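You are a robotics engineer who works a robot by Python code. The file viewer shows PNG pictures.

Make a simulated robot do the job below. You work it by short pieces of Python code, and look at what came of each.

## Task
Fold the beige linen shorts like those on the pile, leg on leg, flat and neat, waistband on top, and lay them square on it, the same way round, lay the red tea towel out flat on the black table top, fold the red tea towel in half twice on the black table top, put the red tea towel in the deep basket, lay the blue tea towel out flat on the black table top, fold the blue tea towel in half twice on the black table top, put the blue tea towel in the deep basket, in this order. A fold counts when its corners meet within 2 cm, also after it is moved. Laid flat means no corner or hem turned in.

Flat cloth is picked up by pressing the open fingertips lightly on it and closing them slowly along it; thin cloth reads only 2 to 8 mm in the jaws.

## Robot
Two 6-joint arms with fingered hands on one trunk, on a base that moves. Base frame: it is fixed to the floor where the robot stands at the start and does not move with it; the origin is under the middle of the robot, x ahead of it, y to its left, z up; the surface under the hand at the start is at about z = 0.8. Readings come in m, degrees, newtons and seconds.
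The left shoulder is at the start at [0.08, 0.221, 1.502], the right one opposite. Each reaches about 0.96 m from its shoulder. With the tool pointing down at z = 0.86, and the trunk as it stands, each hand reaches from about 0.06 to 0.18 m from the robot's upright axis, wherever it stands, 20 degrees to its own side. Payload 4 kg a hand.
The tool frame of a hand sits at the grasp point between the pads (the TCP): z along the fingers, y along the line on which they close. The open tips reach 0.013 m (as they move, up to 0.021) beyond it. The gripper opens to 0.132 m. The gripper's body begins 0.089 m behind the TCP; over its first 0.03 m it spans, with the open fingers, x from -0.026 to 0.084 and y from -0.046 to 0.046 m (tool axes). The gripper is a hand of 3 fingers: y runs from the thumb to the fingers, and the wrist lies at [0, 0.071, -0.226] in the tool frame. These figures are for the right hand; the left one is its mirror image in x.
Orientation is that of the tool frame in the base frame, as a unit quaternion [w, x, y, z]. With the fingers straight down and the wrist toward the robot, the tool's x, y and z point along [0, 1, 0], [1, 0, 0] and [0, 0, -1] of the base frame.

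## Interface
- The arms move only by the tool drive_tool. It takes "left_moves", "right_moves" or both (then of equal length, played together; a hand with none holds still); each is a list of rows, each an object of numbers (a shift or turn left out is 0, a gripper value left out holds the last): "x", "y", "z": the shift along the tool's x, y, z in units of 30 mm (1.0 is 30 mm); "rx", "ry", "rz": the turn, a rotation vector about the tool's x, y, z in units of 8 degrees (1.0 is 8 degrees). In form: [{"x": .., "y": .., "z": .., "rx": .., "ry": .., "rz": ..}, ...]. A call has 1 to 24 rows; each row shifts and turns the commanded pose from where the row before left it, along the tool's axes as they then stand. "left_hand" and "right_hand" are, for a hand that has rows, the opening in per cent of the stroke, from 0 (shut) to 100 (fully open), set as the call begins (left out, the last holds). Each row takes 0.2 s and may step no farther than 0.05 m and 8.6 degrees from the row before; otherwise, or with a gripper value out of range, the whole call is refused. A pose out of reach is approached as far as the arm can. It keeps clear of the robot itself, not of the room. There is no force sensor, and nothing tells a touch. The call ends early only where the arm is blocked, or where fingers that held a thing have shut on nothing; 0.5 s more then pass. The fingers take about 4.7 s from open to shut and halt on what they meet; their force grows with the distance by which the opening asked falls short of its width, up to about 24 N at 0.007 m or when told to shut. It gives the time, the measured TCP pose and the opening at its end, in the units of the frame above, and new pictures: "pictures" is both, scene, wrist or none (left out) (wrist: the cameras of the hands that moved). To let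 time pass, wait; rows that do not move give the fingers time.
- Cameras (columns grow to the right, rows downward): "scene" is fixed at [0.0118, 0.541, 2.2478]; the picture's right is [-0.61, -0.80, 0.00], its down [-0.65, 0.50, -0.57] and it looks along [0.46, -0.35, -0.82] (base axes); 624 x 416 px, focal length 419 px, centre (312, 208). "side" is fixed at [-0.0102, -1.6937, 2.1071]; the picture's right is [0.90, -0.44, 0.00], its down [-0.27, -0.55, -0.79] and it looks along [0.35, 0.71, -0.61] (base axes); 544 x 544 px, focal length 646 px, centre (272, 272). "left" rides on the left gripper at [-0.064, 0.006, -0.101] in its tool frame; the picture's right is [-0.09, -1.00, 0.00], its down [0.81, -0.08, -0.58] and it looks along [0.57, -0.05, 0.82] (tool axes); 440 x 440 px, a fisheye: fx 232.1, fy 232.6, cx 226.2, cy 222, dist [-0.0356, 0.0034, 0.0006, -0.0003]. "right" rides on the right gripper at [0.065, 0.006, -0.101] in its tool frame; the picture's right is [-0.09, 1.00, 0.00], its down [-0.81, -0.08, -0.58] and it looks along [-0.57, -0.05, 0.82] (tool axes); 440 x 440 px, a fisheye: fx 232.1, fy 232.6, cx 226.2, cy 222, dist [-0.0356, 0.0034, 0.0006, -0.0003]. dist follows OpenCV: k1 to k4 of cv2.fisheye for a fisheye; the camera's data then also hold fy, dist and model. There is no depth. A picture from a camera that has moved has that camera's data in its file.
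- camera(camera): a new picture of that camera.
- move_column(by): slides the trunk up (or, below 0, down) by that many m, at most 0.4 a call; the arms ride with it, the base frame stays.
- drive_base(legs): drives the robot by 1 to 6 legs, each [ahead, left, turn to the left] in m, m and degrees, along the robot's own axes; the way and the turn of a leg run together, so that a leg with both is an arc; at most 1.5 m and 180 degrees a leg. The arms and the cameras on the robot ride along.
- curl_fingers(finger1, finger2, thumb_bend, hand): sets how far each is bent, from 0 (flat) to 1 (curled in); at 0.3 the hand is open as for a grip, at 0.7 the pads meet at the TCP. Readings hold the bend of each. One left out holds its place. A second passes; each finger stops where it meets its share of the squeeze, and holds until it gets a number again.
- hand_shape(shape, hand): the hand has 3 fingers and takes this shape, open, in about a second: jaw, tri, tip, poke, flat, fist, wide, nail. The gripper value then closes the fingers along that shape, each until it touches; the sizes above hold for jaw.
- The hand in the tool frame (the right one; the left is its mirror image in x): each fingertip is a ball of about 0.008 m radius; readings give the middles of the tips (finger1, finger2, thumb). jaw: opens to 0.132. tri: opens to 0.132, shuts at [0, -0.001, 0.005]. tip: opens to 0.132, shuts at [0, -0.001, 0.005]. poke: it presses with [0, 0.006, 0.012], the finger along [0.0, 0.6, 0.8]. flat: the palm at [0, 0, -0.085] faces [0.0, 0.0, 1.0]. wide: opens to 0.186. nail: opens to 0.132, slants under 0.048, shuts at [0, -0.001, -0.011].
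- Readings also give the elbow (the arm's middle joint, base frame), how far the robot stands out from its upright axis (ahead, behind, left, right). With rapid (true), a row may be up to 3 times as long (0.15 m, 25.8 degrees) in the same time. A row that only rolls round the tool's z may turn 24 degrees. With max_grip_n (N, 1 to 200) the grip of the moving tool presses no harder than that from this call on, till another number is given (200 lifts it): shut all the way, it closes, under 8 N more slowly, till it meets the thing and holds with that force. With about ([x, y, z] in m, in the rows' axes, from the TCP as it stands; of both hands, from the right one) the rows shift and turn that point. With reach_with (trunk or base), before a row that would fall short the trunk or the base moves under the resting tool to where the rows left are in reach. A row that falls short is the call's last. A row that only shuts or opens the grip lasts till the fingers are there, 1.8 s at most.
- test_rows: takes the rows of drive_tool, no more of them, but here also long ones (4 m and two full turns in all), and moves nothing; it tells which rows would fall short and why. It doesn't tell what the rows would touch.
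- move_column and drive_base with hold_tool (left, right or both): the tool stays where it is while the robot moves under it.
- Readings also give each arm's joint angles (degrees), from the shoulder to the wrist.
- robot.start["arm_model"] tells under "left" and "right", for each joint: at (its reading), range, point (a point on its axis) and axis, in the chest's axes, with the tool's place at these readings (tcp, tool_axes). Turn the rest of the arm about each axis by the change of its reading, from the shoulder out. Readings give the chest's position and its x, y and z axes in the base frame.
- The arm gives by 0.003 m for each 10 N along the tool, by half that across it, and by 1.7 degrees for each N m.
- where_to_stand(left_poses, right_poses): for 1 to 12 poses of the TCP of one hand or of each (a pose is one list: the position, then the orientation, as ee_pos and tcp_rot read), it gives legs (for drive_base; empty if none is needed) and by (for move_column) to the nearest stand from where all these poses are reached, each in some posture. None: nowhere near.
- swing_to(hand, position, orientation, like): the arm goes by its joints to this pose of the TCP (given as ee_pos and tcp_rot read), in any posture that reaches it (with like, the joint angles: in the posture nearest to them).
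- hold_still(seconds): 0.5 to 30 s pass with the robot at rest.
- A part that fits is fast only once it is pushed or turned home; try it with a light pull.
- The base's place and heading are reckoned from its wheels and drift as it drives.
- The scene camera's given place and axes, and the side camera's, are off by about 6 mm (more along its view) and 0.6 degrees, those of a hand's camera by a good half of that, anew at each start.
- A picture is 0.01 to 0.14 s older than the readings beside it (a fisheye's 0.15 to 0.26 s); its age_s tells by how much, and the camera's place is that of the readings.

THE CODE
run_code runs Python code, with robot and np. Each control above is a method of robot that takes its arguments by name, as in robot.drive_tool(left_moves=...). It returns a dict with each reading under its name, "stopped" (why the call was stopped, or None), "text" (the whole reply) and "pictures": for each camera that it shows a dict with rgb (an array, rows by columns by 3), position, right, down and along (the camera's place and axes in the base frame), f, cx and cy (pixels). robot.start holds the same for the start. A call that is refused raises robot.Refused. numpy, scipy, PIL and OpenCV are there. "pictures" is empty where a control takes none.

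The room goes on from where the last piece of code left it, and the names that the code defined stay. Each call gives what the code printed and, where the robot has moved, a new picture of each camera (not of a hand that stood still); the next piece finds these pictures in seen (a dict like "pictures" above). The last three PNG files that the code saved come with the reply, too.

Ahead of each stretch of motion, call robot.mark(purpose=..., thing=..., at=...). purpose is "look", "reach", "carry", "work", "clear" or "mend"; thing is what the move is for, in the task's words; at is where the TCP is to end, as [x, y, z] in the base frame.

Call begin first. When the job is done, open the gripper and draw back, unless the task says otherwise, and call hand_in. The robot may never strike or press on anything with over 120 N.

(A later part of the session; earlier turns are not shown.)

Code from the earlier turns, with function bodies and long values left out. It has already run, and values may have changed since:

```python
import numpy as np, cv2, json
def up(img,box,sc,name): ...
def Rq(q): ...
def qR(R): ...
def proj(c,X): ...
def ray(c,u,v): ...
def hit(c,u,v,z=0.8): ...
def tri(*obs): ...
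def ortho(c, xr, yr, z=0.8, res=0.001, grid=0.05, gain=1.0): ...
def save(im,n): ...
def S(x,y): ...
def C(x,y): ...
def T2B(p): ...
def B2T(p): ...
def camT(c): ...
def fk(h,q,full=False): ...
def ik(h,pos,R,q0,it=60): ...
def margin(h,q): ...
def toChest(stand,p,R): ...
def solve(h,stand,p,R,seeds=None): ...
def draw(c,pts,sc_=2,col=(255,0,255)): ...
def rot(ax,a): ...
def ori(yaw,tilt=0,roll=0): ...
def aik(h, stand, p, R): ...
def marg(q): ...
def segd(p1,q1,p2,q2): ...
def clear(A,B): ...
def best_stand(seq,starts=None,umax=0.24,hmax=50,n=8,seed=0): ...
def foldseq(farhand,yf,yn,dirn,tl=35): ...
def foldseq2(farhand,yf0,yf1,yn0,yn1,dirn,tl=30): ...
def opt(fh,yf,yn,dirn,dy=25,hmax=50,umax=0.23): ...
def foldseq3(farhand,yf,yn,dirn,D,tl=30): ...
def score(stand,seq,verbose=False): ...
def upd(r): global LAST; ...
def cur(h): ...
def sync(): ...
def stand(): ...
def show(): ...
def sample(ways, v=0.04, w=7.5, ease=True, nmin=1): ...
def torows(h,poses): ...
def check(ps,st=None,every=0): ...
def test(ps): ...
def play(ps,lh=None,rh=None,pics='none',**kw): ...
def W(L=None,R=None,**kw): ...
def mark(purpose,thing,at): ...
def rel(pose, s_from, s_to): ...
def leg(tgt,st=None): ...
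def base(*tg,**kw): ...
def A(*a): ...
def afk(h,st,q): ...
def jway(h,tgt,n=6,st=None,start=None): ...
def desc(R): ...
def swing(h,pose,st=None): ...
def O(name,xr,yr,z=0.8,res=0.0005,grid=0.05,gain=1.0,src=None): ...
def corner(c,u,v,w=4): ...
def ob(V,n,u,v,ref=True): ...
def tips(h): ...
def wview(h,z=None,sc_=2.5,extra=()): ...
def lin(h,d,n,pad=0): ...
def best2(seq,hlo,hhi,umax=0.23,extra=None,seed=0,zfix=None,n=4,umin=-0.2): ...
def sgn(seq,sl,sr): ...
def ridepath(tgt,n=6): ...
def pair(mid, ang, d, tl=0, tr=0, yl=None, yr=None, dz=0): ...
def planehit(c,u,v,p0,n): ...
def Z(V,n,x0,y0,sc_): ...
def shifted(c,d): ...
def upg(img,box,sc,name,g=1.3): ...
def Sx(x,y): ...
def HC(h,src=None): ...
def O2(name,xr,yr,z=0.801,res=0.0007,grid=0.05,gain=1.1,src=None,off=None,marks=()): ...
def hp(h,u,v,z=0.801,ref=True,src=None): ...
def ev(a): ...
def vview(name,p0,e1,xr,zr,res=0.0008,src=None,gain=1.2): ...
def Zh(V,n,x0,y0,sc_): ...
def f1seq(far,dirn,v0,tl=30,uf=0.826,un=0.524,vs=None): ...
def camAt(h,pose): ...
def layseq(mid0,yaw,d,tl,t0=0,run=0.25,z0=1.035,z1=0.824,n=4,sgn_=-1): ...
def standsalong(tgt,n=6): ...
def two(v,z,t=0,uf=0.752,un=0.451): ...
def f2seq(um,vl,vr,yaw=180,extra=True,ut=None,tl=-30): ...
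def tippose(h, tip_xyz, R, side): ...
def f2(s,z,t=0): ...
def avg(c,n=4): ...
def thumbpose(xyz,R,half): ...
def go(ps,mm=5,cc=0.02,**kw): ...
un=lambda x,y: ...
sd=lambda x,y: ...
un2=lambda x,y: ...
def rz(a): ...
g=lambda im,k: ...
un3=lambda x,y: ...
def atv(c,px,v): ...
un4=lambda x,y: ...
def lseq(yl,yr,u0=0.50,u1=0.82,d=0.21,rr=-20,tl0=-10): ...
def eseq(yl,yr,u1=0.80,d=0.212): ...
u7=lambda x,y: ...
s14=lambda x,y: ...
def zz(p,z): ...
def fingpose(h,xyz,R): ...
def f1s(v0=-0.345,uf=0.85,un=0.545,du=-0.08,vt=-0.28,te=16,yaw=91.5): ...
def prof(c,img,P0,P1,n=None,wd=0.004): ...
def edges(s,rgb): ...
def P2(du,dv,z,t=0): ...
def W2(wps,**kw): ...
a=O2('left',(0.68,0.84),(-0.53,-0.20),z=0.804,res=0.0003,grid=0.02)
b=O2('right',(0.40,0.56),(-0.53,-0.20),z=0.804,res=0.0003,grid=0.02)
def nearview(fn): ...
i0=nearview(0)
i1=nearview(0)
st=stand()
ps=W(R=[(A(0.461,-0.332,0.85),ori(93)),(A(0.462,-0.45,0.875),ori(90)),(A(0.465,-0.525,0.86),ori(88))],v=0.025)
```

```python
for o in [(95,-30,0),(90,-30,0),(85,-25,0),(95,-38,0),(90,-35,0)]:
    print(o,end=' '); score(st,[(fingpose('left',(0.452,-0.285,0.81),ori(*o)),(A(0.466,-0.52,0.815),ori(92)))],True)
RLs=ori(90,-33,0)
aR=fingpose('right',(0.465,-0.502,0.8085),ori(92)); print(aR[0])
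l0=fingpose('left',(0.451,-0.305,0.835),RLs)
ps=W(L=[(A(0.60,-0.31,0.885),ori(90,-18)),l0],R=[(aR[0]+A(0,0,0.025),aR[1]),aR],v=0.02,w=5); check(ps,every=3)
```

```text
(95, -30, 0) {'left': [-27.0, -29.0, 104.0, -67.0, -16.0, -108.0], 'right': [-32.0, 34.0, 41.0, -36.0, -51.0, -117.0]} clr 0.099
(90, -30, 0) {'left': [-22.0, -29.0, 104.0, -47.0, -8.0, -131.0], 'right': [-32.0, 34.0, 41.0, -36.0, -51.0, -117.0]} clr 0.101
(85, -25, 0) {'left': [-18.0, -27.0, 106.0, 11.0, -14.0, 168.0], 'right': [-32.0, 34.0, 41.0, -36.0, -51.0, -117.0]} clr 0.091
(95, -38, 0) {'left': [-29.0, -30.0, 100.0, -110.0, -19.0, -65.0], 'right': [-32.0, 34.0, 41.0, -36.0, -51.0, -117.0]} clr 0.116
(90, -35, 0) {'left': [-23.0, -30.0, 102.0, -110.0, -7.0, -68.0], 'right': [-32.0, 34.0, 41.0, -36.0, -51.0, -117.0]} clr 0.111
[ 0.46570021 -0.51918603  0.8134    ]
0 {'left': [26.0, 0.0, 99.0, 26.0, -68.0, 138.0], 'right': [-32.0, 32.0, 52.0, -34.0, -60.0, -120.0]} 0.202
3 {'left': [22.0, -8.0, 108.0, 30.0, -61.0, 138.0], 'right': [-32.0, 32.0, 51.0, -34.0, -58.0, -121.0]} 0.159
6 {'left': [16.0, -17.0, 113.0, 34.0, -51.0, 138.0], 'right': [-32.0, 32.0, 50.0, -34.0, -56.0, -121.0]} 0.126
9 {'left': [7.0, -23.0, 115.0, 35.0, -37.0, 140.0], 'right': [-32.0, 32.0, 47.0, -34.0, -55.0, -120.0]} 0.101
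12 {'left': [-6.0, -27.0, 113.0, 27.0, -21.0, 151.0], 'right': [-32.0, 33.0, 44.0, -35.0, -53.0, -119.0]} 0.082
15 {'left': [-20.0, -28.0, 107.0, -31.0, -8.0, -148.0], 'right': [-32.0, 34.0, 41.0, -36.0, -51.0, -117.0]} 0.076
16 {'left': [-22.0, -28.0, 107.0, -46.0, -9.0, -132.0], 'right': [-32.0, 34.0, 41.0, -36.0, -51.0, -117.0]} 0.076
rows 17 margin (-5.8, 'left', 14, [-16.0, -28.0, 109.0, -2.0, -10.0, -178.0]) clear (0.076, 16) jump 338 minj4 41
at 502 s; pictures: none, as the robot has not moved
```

```python
RLs=ori(80,-18,0)
l0=fingpose('left',(0.451,-0.305,0.835),RLs)
ps=W(L=[(A(0.60,-0.31,0.885),ori(85,-10)),l0],R=[(aR[0]+A(0,0,0.025),aR[1]),aR],v=0.02,w=5)
mark('mend','red tea towel',l0[0])
go(ps); show(); avg('left',5); avg('right',4)
up(g(seen['left']['rgb'],0.8),(60,90,330,330),4,'l.png')
up(g(seen['right']['rgb'],0.8),(150,90,440,330),3,'r.png')
save(O2('left',(0.41,0.53),(-0.36,-0.23),z=0.805,res=0.0002,grid=0.01,marks=tips('left')),'o.png')
```

```text
rows 17 margin (11.8, 'left', 16, [-16.0, -22.0, 109.0, 17.0, -31.0, 160.0]) clear (0.045, 16) jump 4 minj4 41
t 506.9 stand [0.237, 0.071, -74.1, 1.452]
left [0.4486, -0.3203, 0.844] (79.9, -18.0, 0.1) cmd-meas [0.1, 0.7, 0.8] w 0.0186 bend [0.65, 0.64, 0.64] q [-16.1, -21.5, 0.0, 109.1, 16.2, -31.0, 160.9]
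right [0.4665, -0.5201, 0.8153] (92.0, 0.1, -0.0) cmd-meas [-0.8, 0.9, -1.9] w 0.0178 bend [0.65, 0.65, 0.65] q [-31.6, 34.3, 0.0, 41.3, -35.9, -51.1, -117.6]
at 507 s; pictures: scene, right, left, side, l.png, r.png, o.png
```

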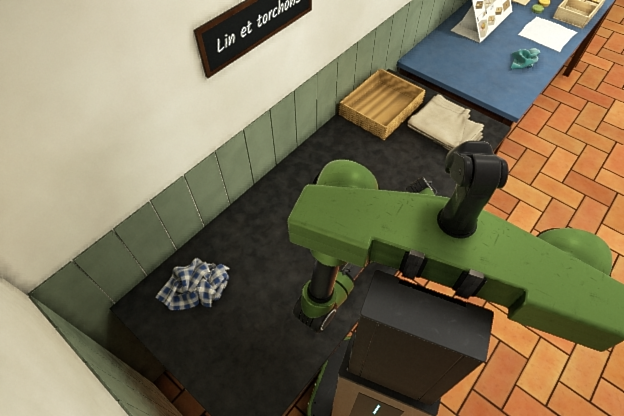

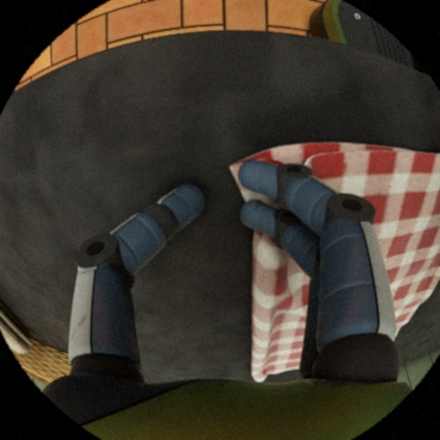

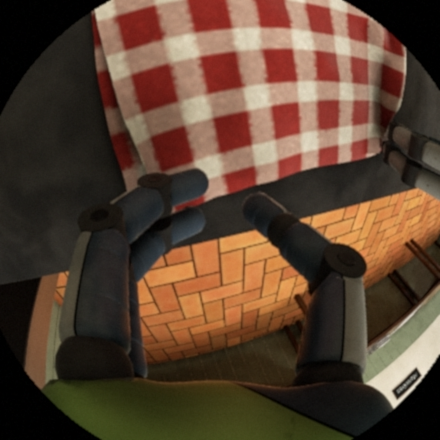

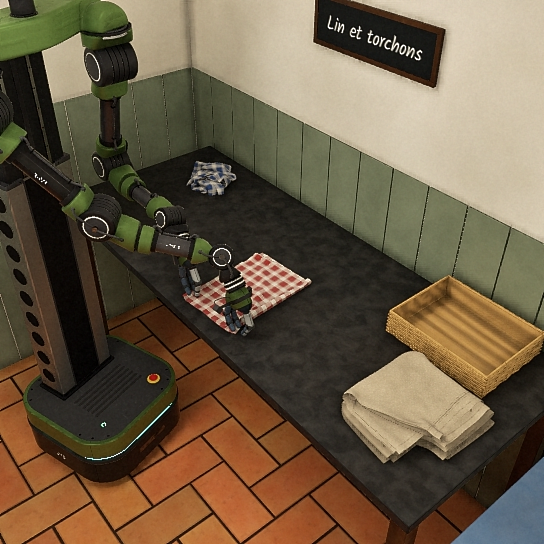

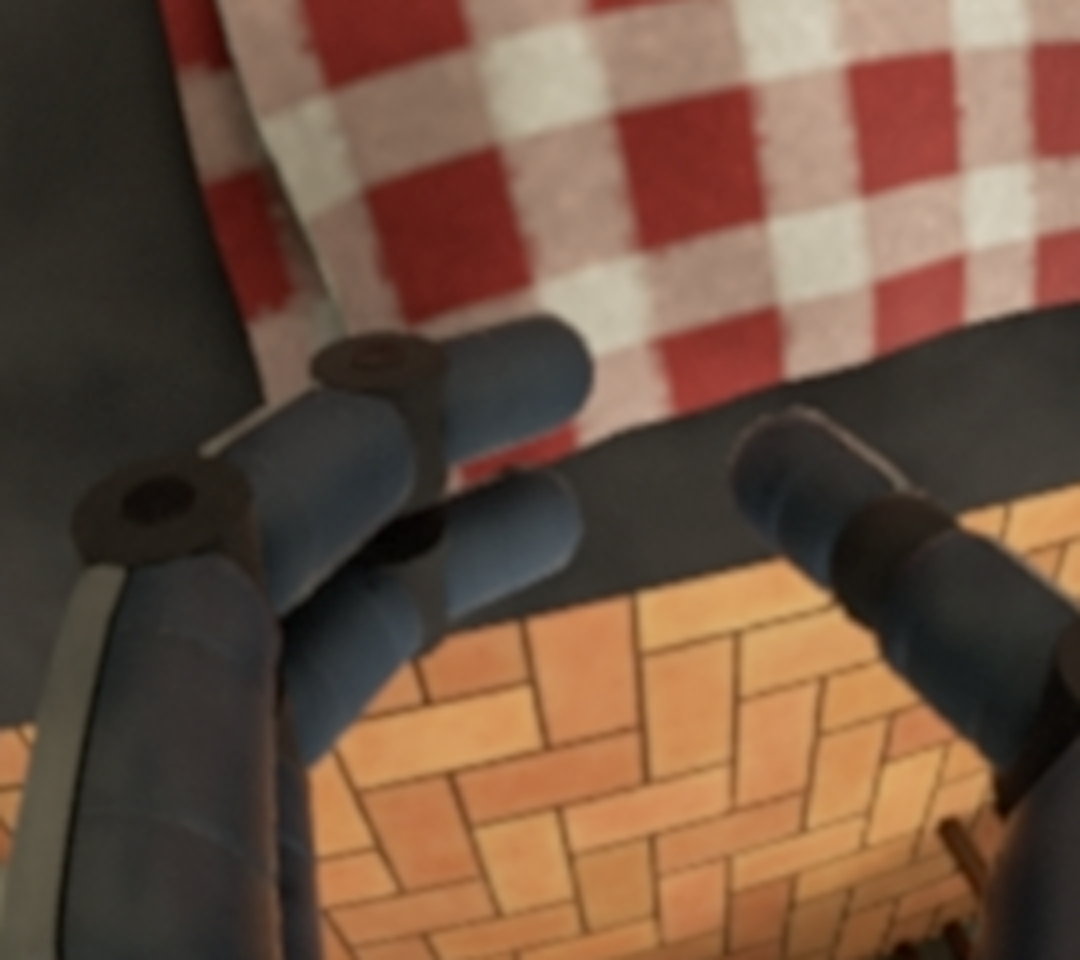

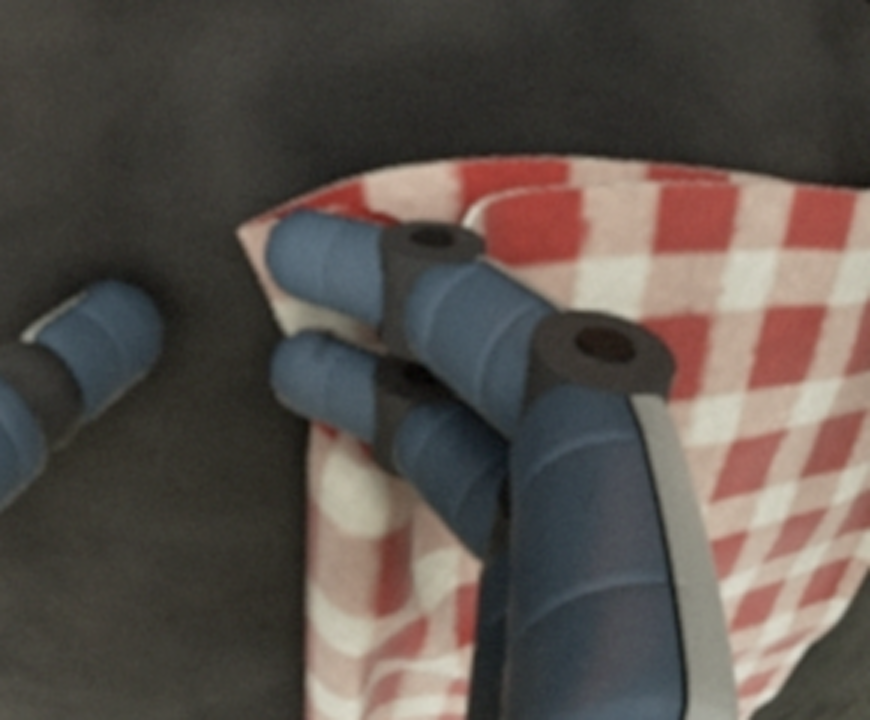

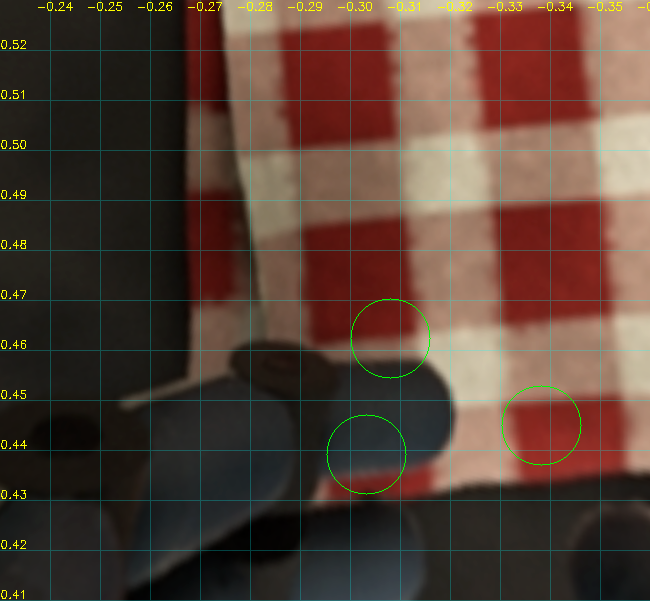

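```python
fp=lambda u,v,z:fingpose('left',(u,v,z),RLs)
ps=W(L=[fp(0.451,-0.303,0.822),fp(0.451,-0.293,0.8135),fp(0.451,-0.2875,0.8095)],v=0.006); go(ps); show()
go(W(L=[fp(0.455,-0.2795,0.8095)],v=0.003)); show()
avg('left',4); avg('right',4)
up(g(seen['left']['rgb'],0.8),(60,60,330,300),4,'l.png')
up(g(seen['right']['rgb'],0.8),(150,90,440,330),3,'r.png')
save(O2('left',(0.41,0.53),(-0.36,-0.23),z=0.805,res=0.0002,grid=0.01,marks=tips('left')),'o.png')
```

```text
rows 8 margin (12.0, 'left', 0, [-16.0, -22.0, 109.0, 17.0, -31.0, 160.0]) clear (0.047, 0) jump 1 minj4 106
t 509.1 stand [0.237, 0.071, -74.1, 1.452]
left [0.4492, -0.3029, 0.8194] (79.9, -18.0, 0.1) cmd-meas [-0.5, 0.8, -0.1] w 0.0184 bend [0.66, 0.65, 0.64] q [-15.9, -23.4, 0.0, 106.2, 19.1, -26.4, 157.5]
right [0.4664, -0.5204, 0.8155] (92.0, 0.1, -0.0) cmd-meas [-0.7, 1.2, -2.1] w 0.0179 bend [0.64, 0.64, 0.65] q [-31.6, 34.3, 0.0, 41.3, -36.0, -51.1, -117.6]
rows 5 margin (15.3, 'left', 0, [-16.0, -24.0, 106.0, 20.0, -26.0, 157.0]) clear (0.075, 0) jump 1 minj4 106
t 510.8 stand [0.237, 0.071, -74.1, 1.452]
left [0.4524, -0.294, 0.8202] (79.9, -18.0, 0.1) cmd-meas [0.2, 1.5, -0.8] w 0.0179 bend [0.65, 0.65, 0.64] q [-15.0, -24.8, 0.0, 107.2, 21.1, -26.3, 155.2]
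right [0.4665, -0.5202, 0.8156] (92.0, 0.1, -0.0) cmd-meas [-0.8, 1.0, -2.2] w 0.0178 bend [0.64, 0.64, 0.65] q [-31.6, 34.3, 0.0, 41.3, -35.9, -51.1, -117.6]
at 511 s; pictures: scene, left, side, l.png, r.png, o.png
```

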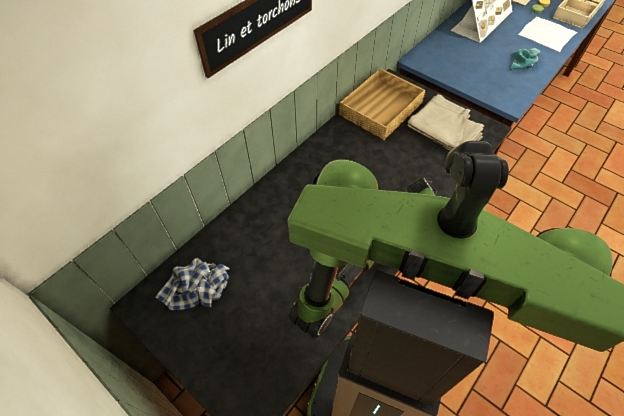

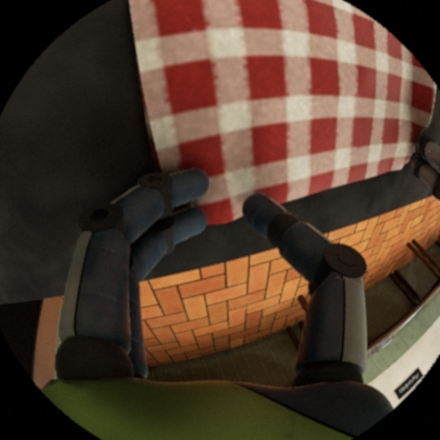

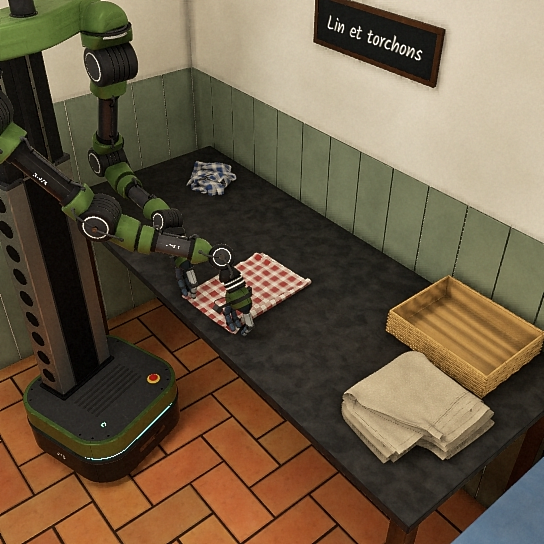

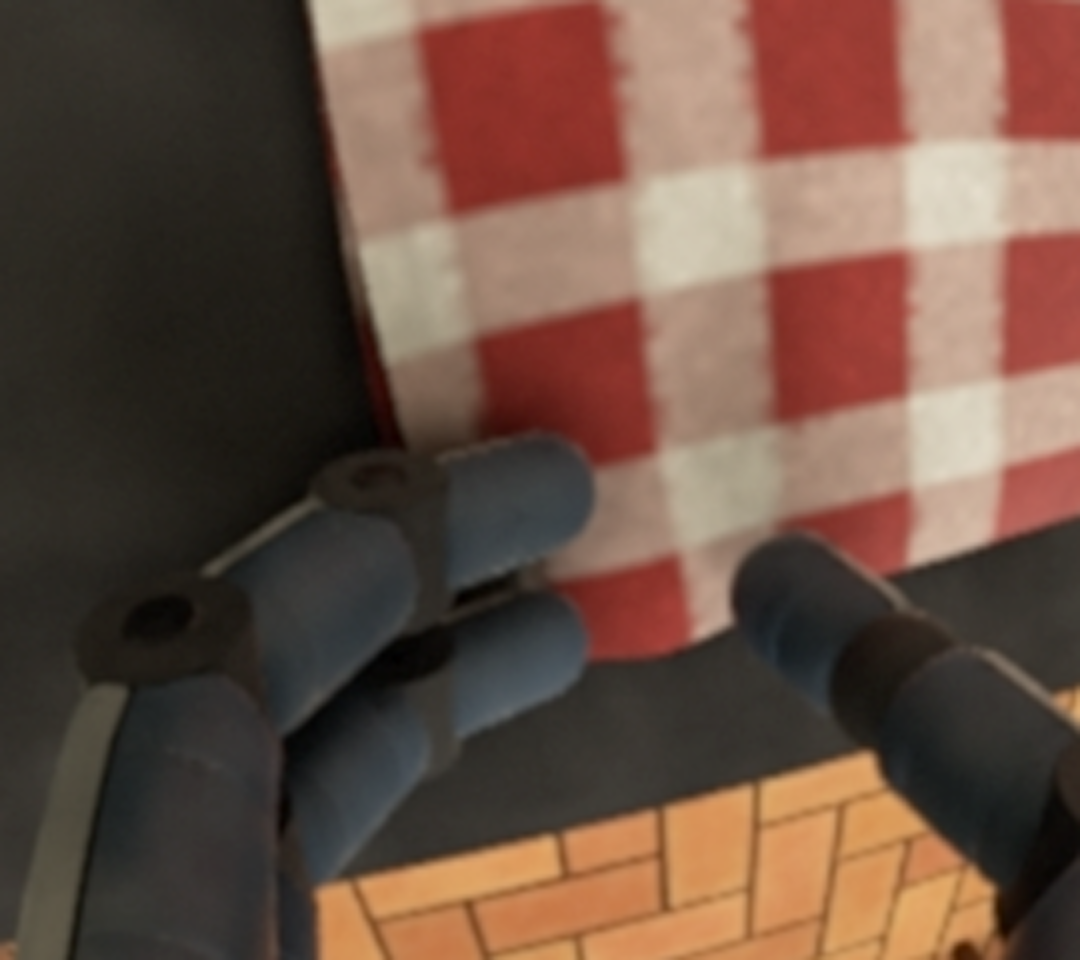

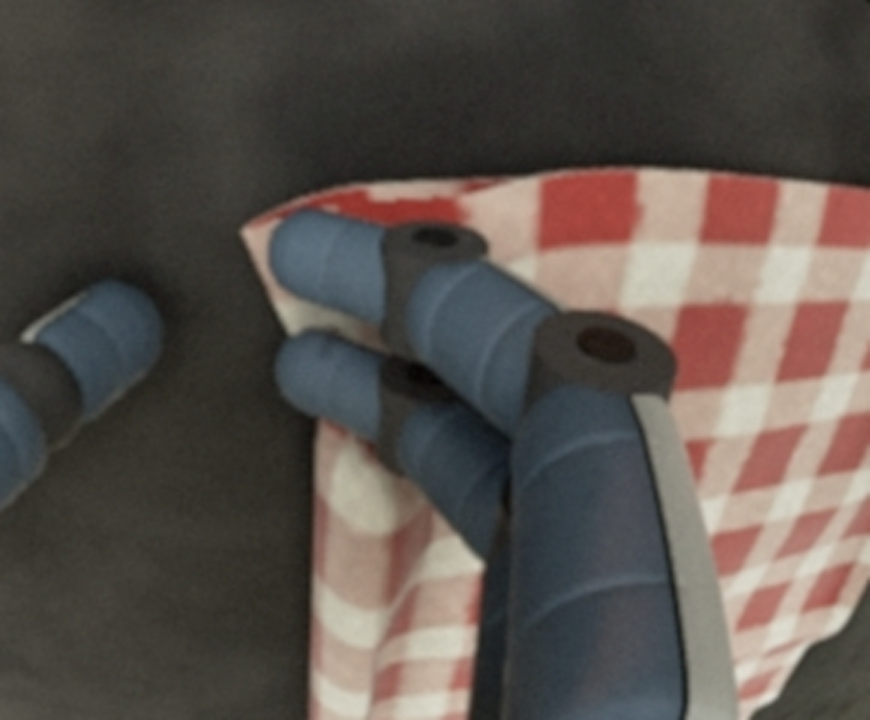

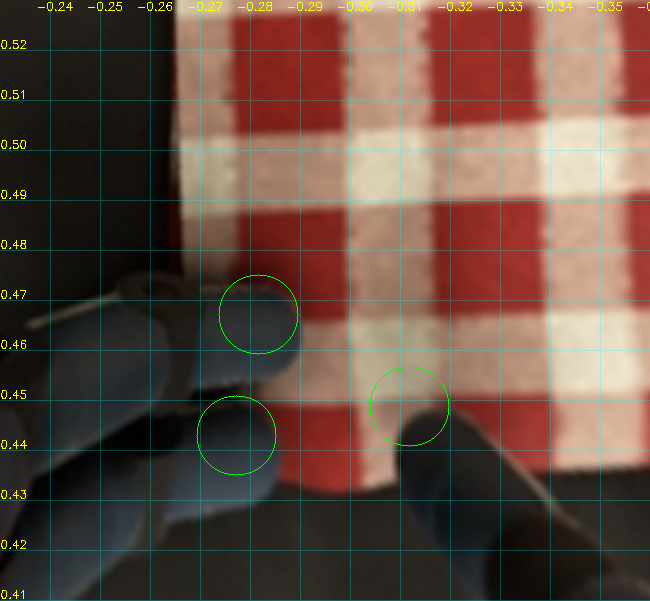

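```python
go(W(L=[fp(0.456,-0.275,0.8093)],v=0.002))
upd(robot.hold_still(seconds=3.5))
mark('clear','red tea towel',A(0.48,-0.31,0.89))
ps=W(L=[fp(0.456,-0.277,0.835),(A(0.50,-0.305,0.885),ori(80,-10))],R=[(aR[0]+A(0,0,0.025),aR[1]),(A(0.465,-0.51,0.885),ori(92))],v=0.02); go(ps)
avg('left',6); avg('right',4); avg('side',5)
up(g(seen['left']['rgb'],0.8),(60,0,440,340),3,'l.png')
up(seen['side']['rgb'],(170,220,330,350),6,'sd.png')
save(O2('left',(0.41,0.70),(-0.54,-0.22),z=0.805,res=0.0003,grid=0.02),'o.png')
```

```text
rows 2 margin (17.8, 'left', 0, [-15.0, -26.0, 107.0, 22.0, -26.0, 154.0]) clear (0.083, 0) jump 0 minj4 107
rows 7 margin (13.6, 'left', 2, [-13.0, -25.0, 114.0, 18.0, -36.0, 158.0]) clear (0.062, 6) jump 7 minj4 44
at 517 s; pictures: scene, right, left, side, l.png, sd.png, o.png
```

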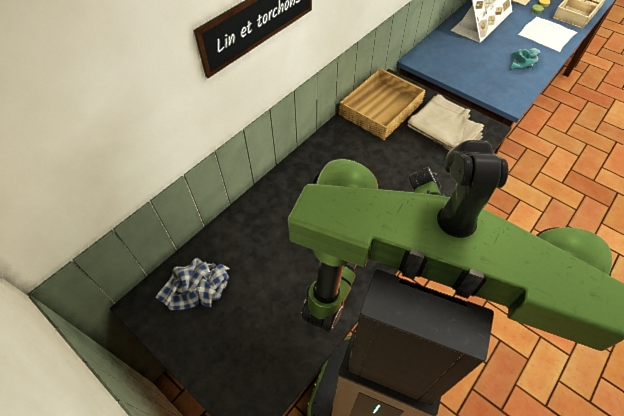

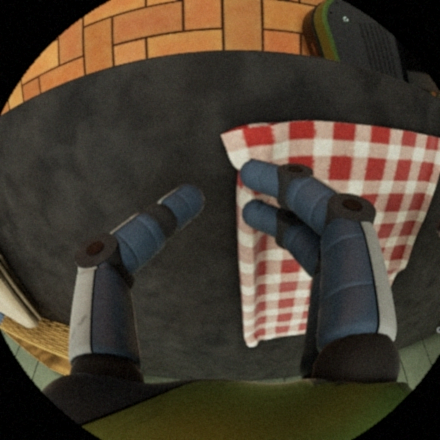

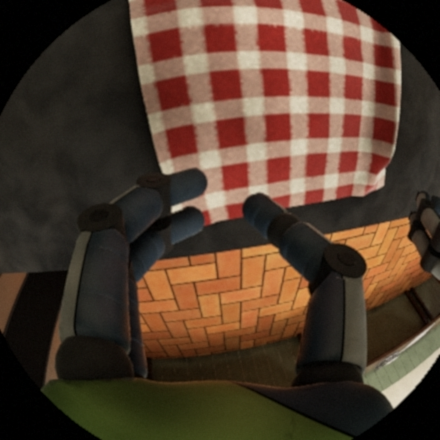

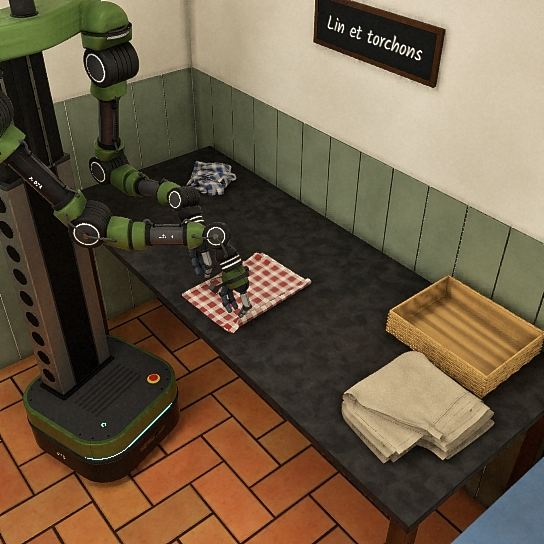

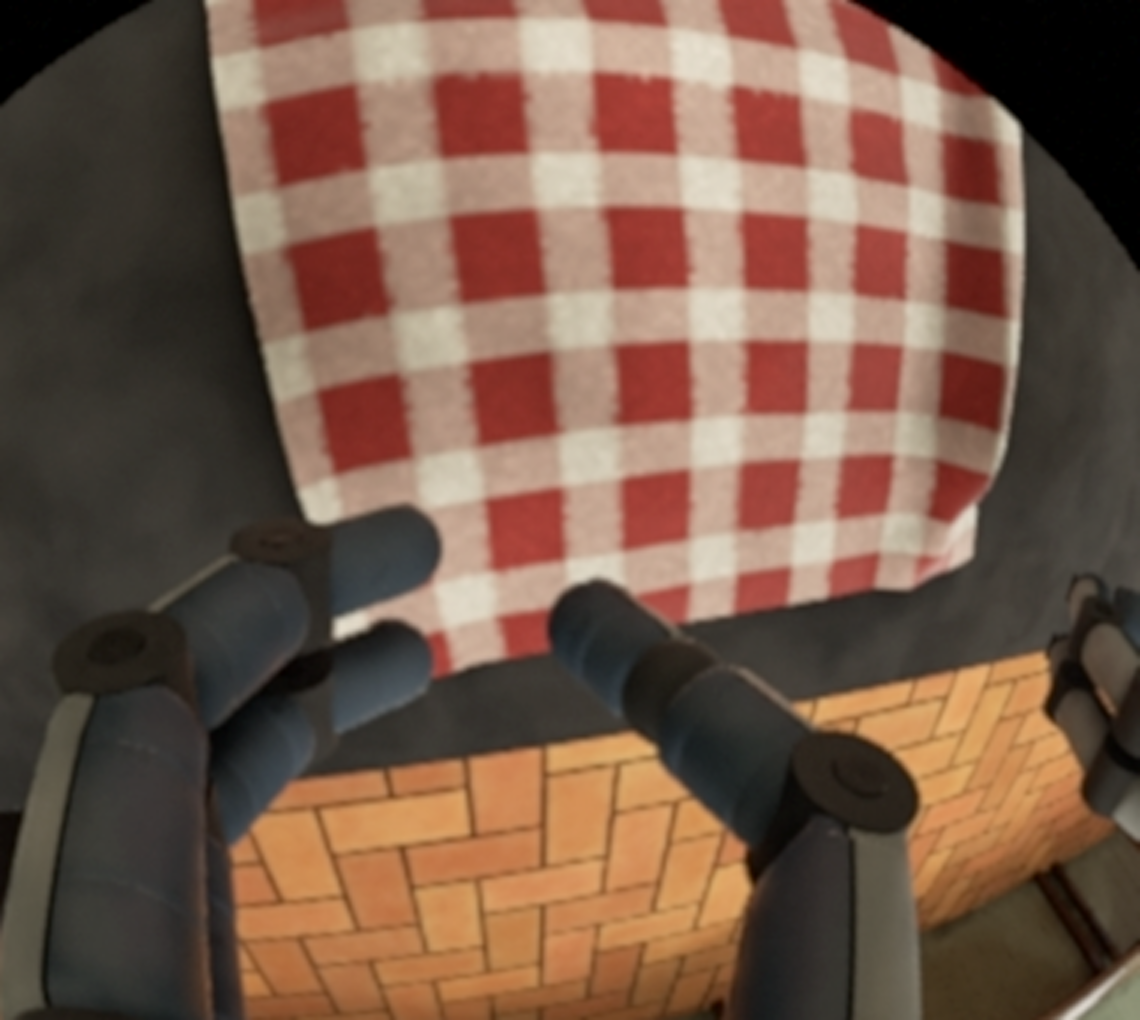

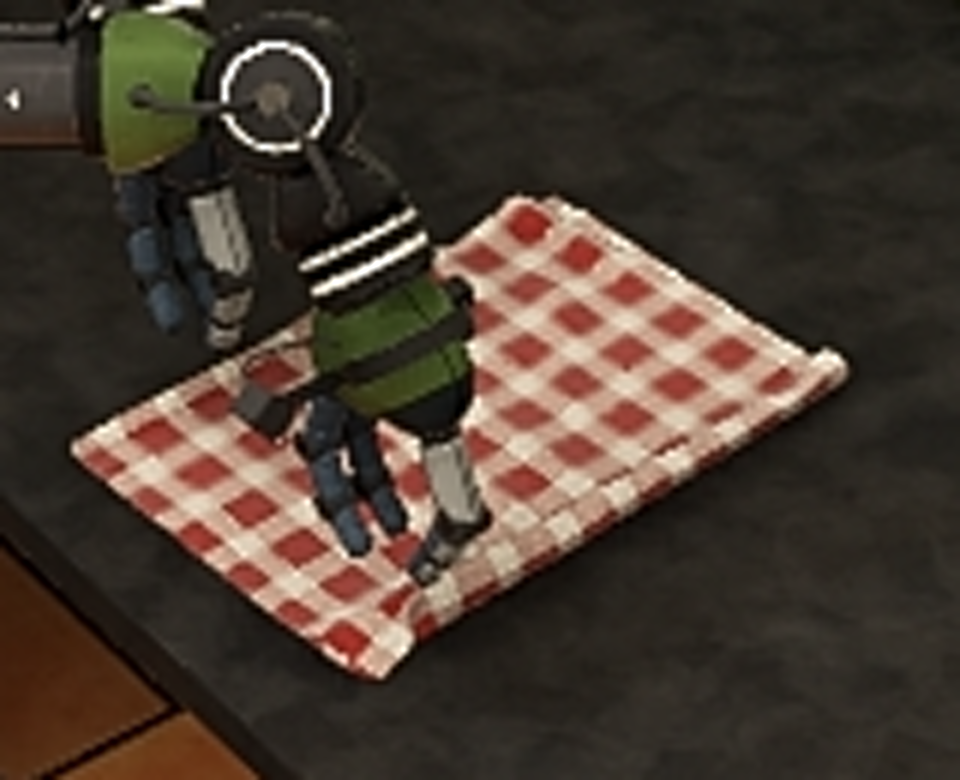

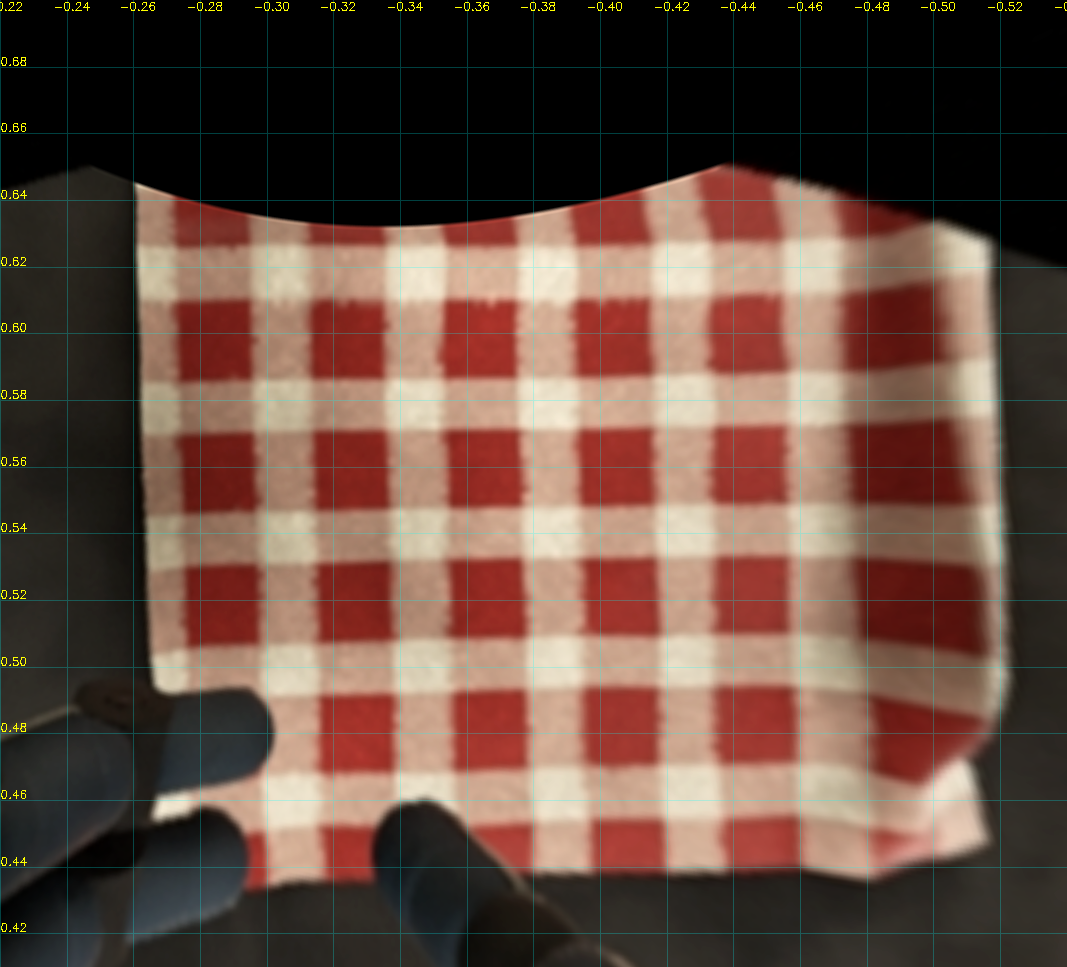

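```python
RL2=ori(92,0,0)
aR=fingpose('right',(0.53,-0.278,0.8088),ori(92))
ps=W(L=[(A(0.63,-0.295,0.885),ori(86,-5)),(A(0.73,-0.292,0.87),RL2),(A(0.738,-0.29,0.845),RL2)],R=[(A(0.485,-0.42,0.885),ori(92)),(aR[0]+A(0,-0.005,0.03),aR[1]),aR],v=0.025,w=5)
mark('mend','red tea towel',A(0.738,-0.29,0.816))
go(ps); show(); avg('left',6)
up(g(seen['left']['rgb'],0.8),(100,80,300,250),5,'l.png')
save(O2('left',(0.70,0.80),(-0.36,-0.23),z=0.806,res=0.00015,grid=0.01,marks=tips('left')),'o.png')
```

```text
rows 14 margin (20.4, 'left', 0, [-3.0, -20.0, 117.0, 21.0, -53.0, 152.0]) clear (0.033, 11) jump 5 minj4 62
t 520.3 stand [0.237, 0.071, -74.1, 1.452]
left [0.7379, -0.2906, 0.8444] (92.0, 0.0, 0.1) cmd-meas [0.1, 0.6, 0.6] w 0.0187 bend [0.64, 0.64, 0.64] q [28.1, -0.7, 0.0, 96.0, 28.1, -65.9, 133.3]
right [0.5313, -0.2953, 0.8154] (91.9, 0.0, 0.0) cmd-meas [-0.2, 0.1, -1.8] w 0.019 bend [0.65, 0.65, 0.65] q [-56.1, 20.8, 0.0, 63.1, -39.3, -72.5, -101.6]
at 520 s; pictures: scene, right, left, side, l.png, o.png
```

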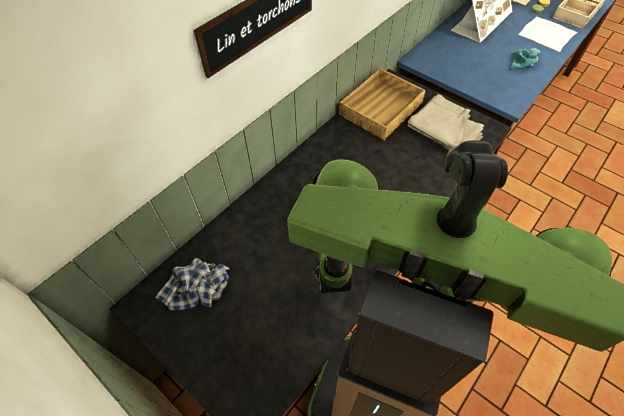

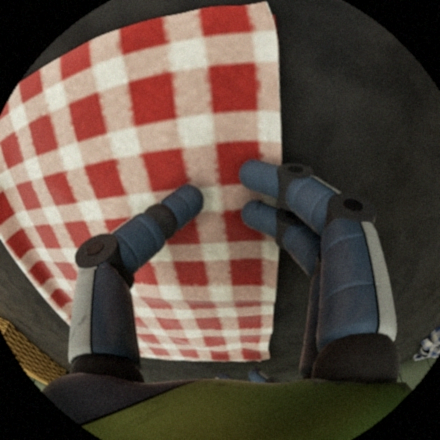

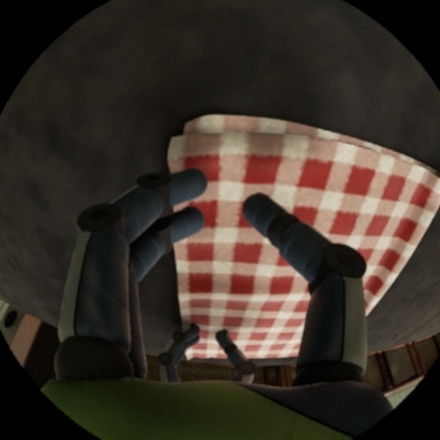

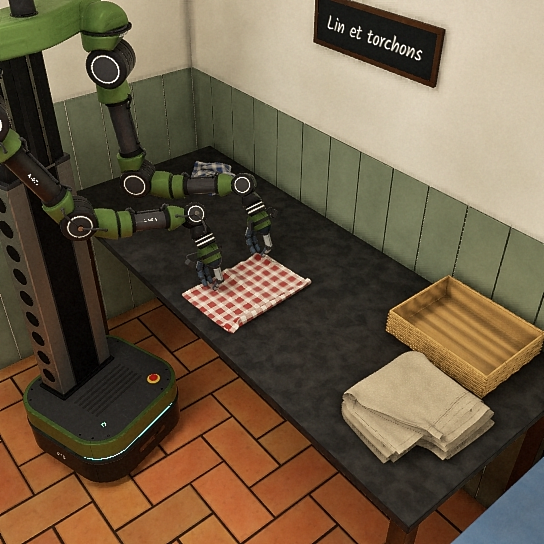

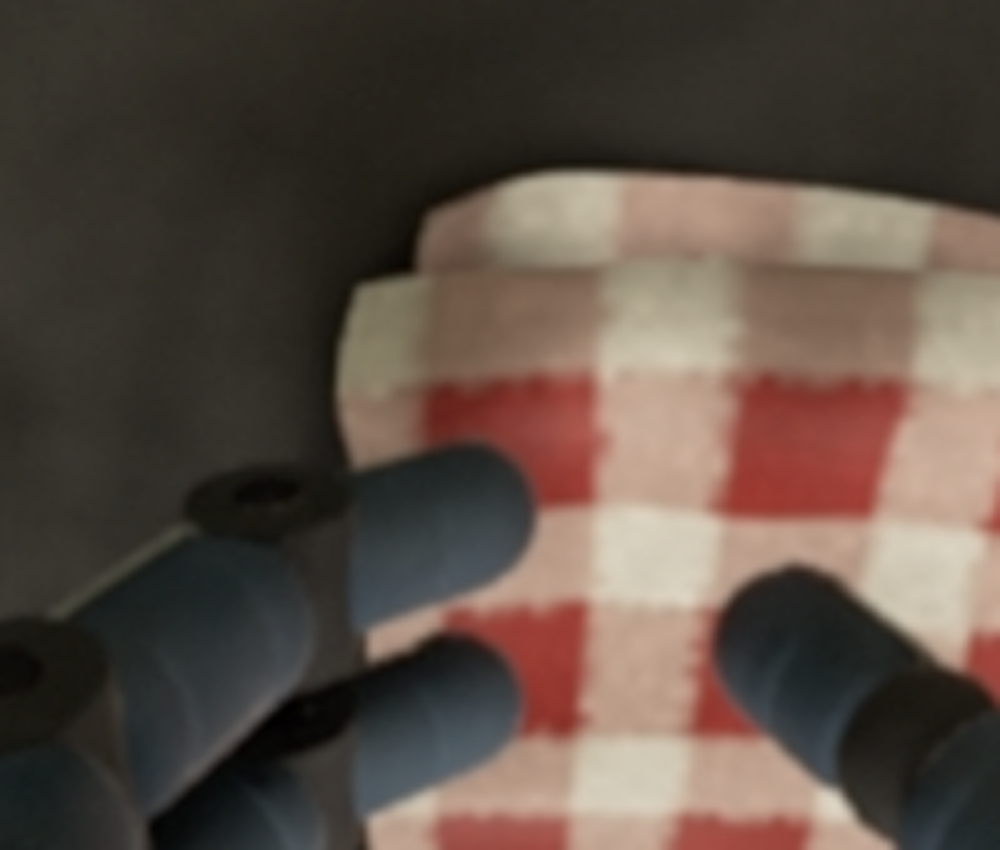

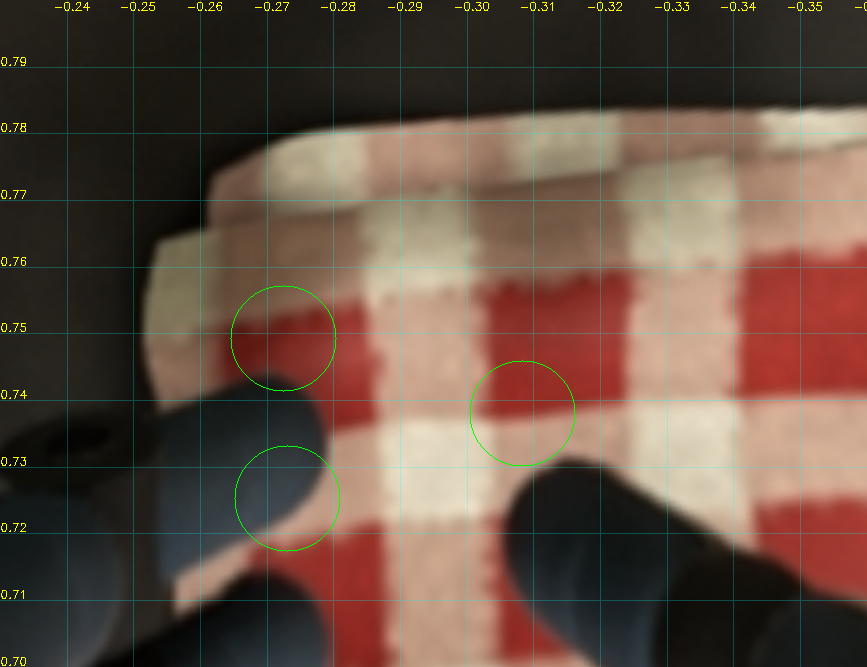

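```python
go(W(L=[(A(0.738,-0.289,0.826),RL2),(A(0.740,-0.289,0.8148),RL2),(A(0.750,-0.2895,0.8148),RL2)],v=0.005)); show()
avg('left',4); i0=O2('left',(0.70,0.80),(-0.36,-0.23),z=0.805,res=0.0002,grid=0.01,marks=tips('left'))
upd(robot.hold_still(seconds=3))
mark('clear','red tea towel',A(0.745,-0.29,0.87))
go(W(L=[(A(0.749,-0.2895,0.835),RL2),(A(0.74,-0.295,0.865),RL2)],R=[(aR[0]+A(0,0,0.02),aR[1]),(A(0.50,-0.30,0.865),ori(92))],v=0.02))
avg('left',6); avg('right',6); avg('side',5)
i1=O2('left',(0.70,0.80),(-0.36,-0.23),z=0.805,res=0.0002,grid=0.01)
save(np.hstack([i0,i1]),'o.png')
up(seen['side']['rgb'],(170,220,330,350),6,'sd.png')
save(O2('right',(0.41,0.51),(-0.36,-0.23),z=0.805,res=0.0002,grid=0.01),'r.png')
```

```text
rows 10 margin (39.2, 'left', 0, [28.0, -1.0, 96.0, 28.0, -66.0, 133.0]) clear (0.034, 4) jump 1 minj4 89
t 522.8 stand [0.237, 0.071, -74.1, 1.452]
left [0.7501, -0.2904, 0.8158] (92.1, 0.0, 0.0) cmd-meas [-0.1, 0.9, -1.0] w 0.019 bend [0.65, 0.65, 0.64] q [29.4, 0.9, 0.0, 89.4, 29.9, -62.3, 129.4]
right [0.5315, -0.2955, 0.8161] (92.0, 0.2, -0.0) cmd-meas [-0.5, 0.2, -2.5] w 0.0171 bend [0.65, 0.64, 0.65] q [-56.0, 20.9, 0.0, 63.2, -39.1, -72.5, -101.8]
rows 5 margin (35.1, 'right', 4, [-54.0, 15.0, 80.0, -37.0, -80.0, -110.0]) clear (0.038, 0) jump 5 minj4 65
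at 527 s; pictures: scene, right, left, side, o.png, sd.png, r.png
```

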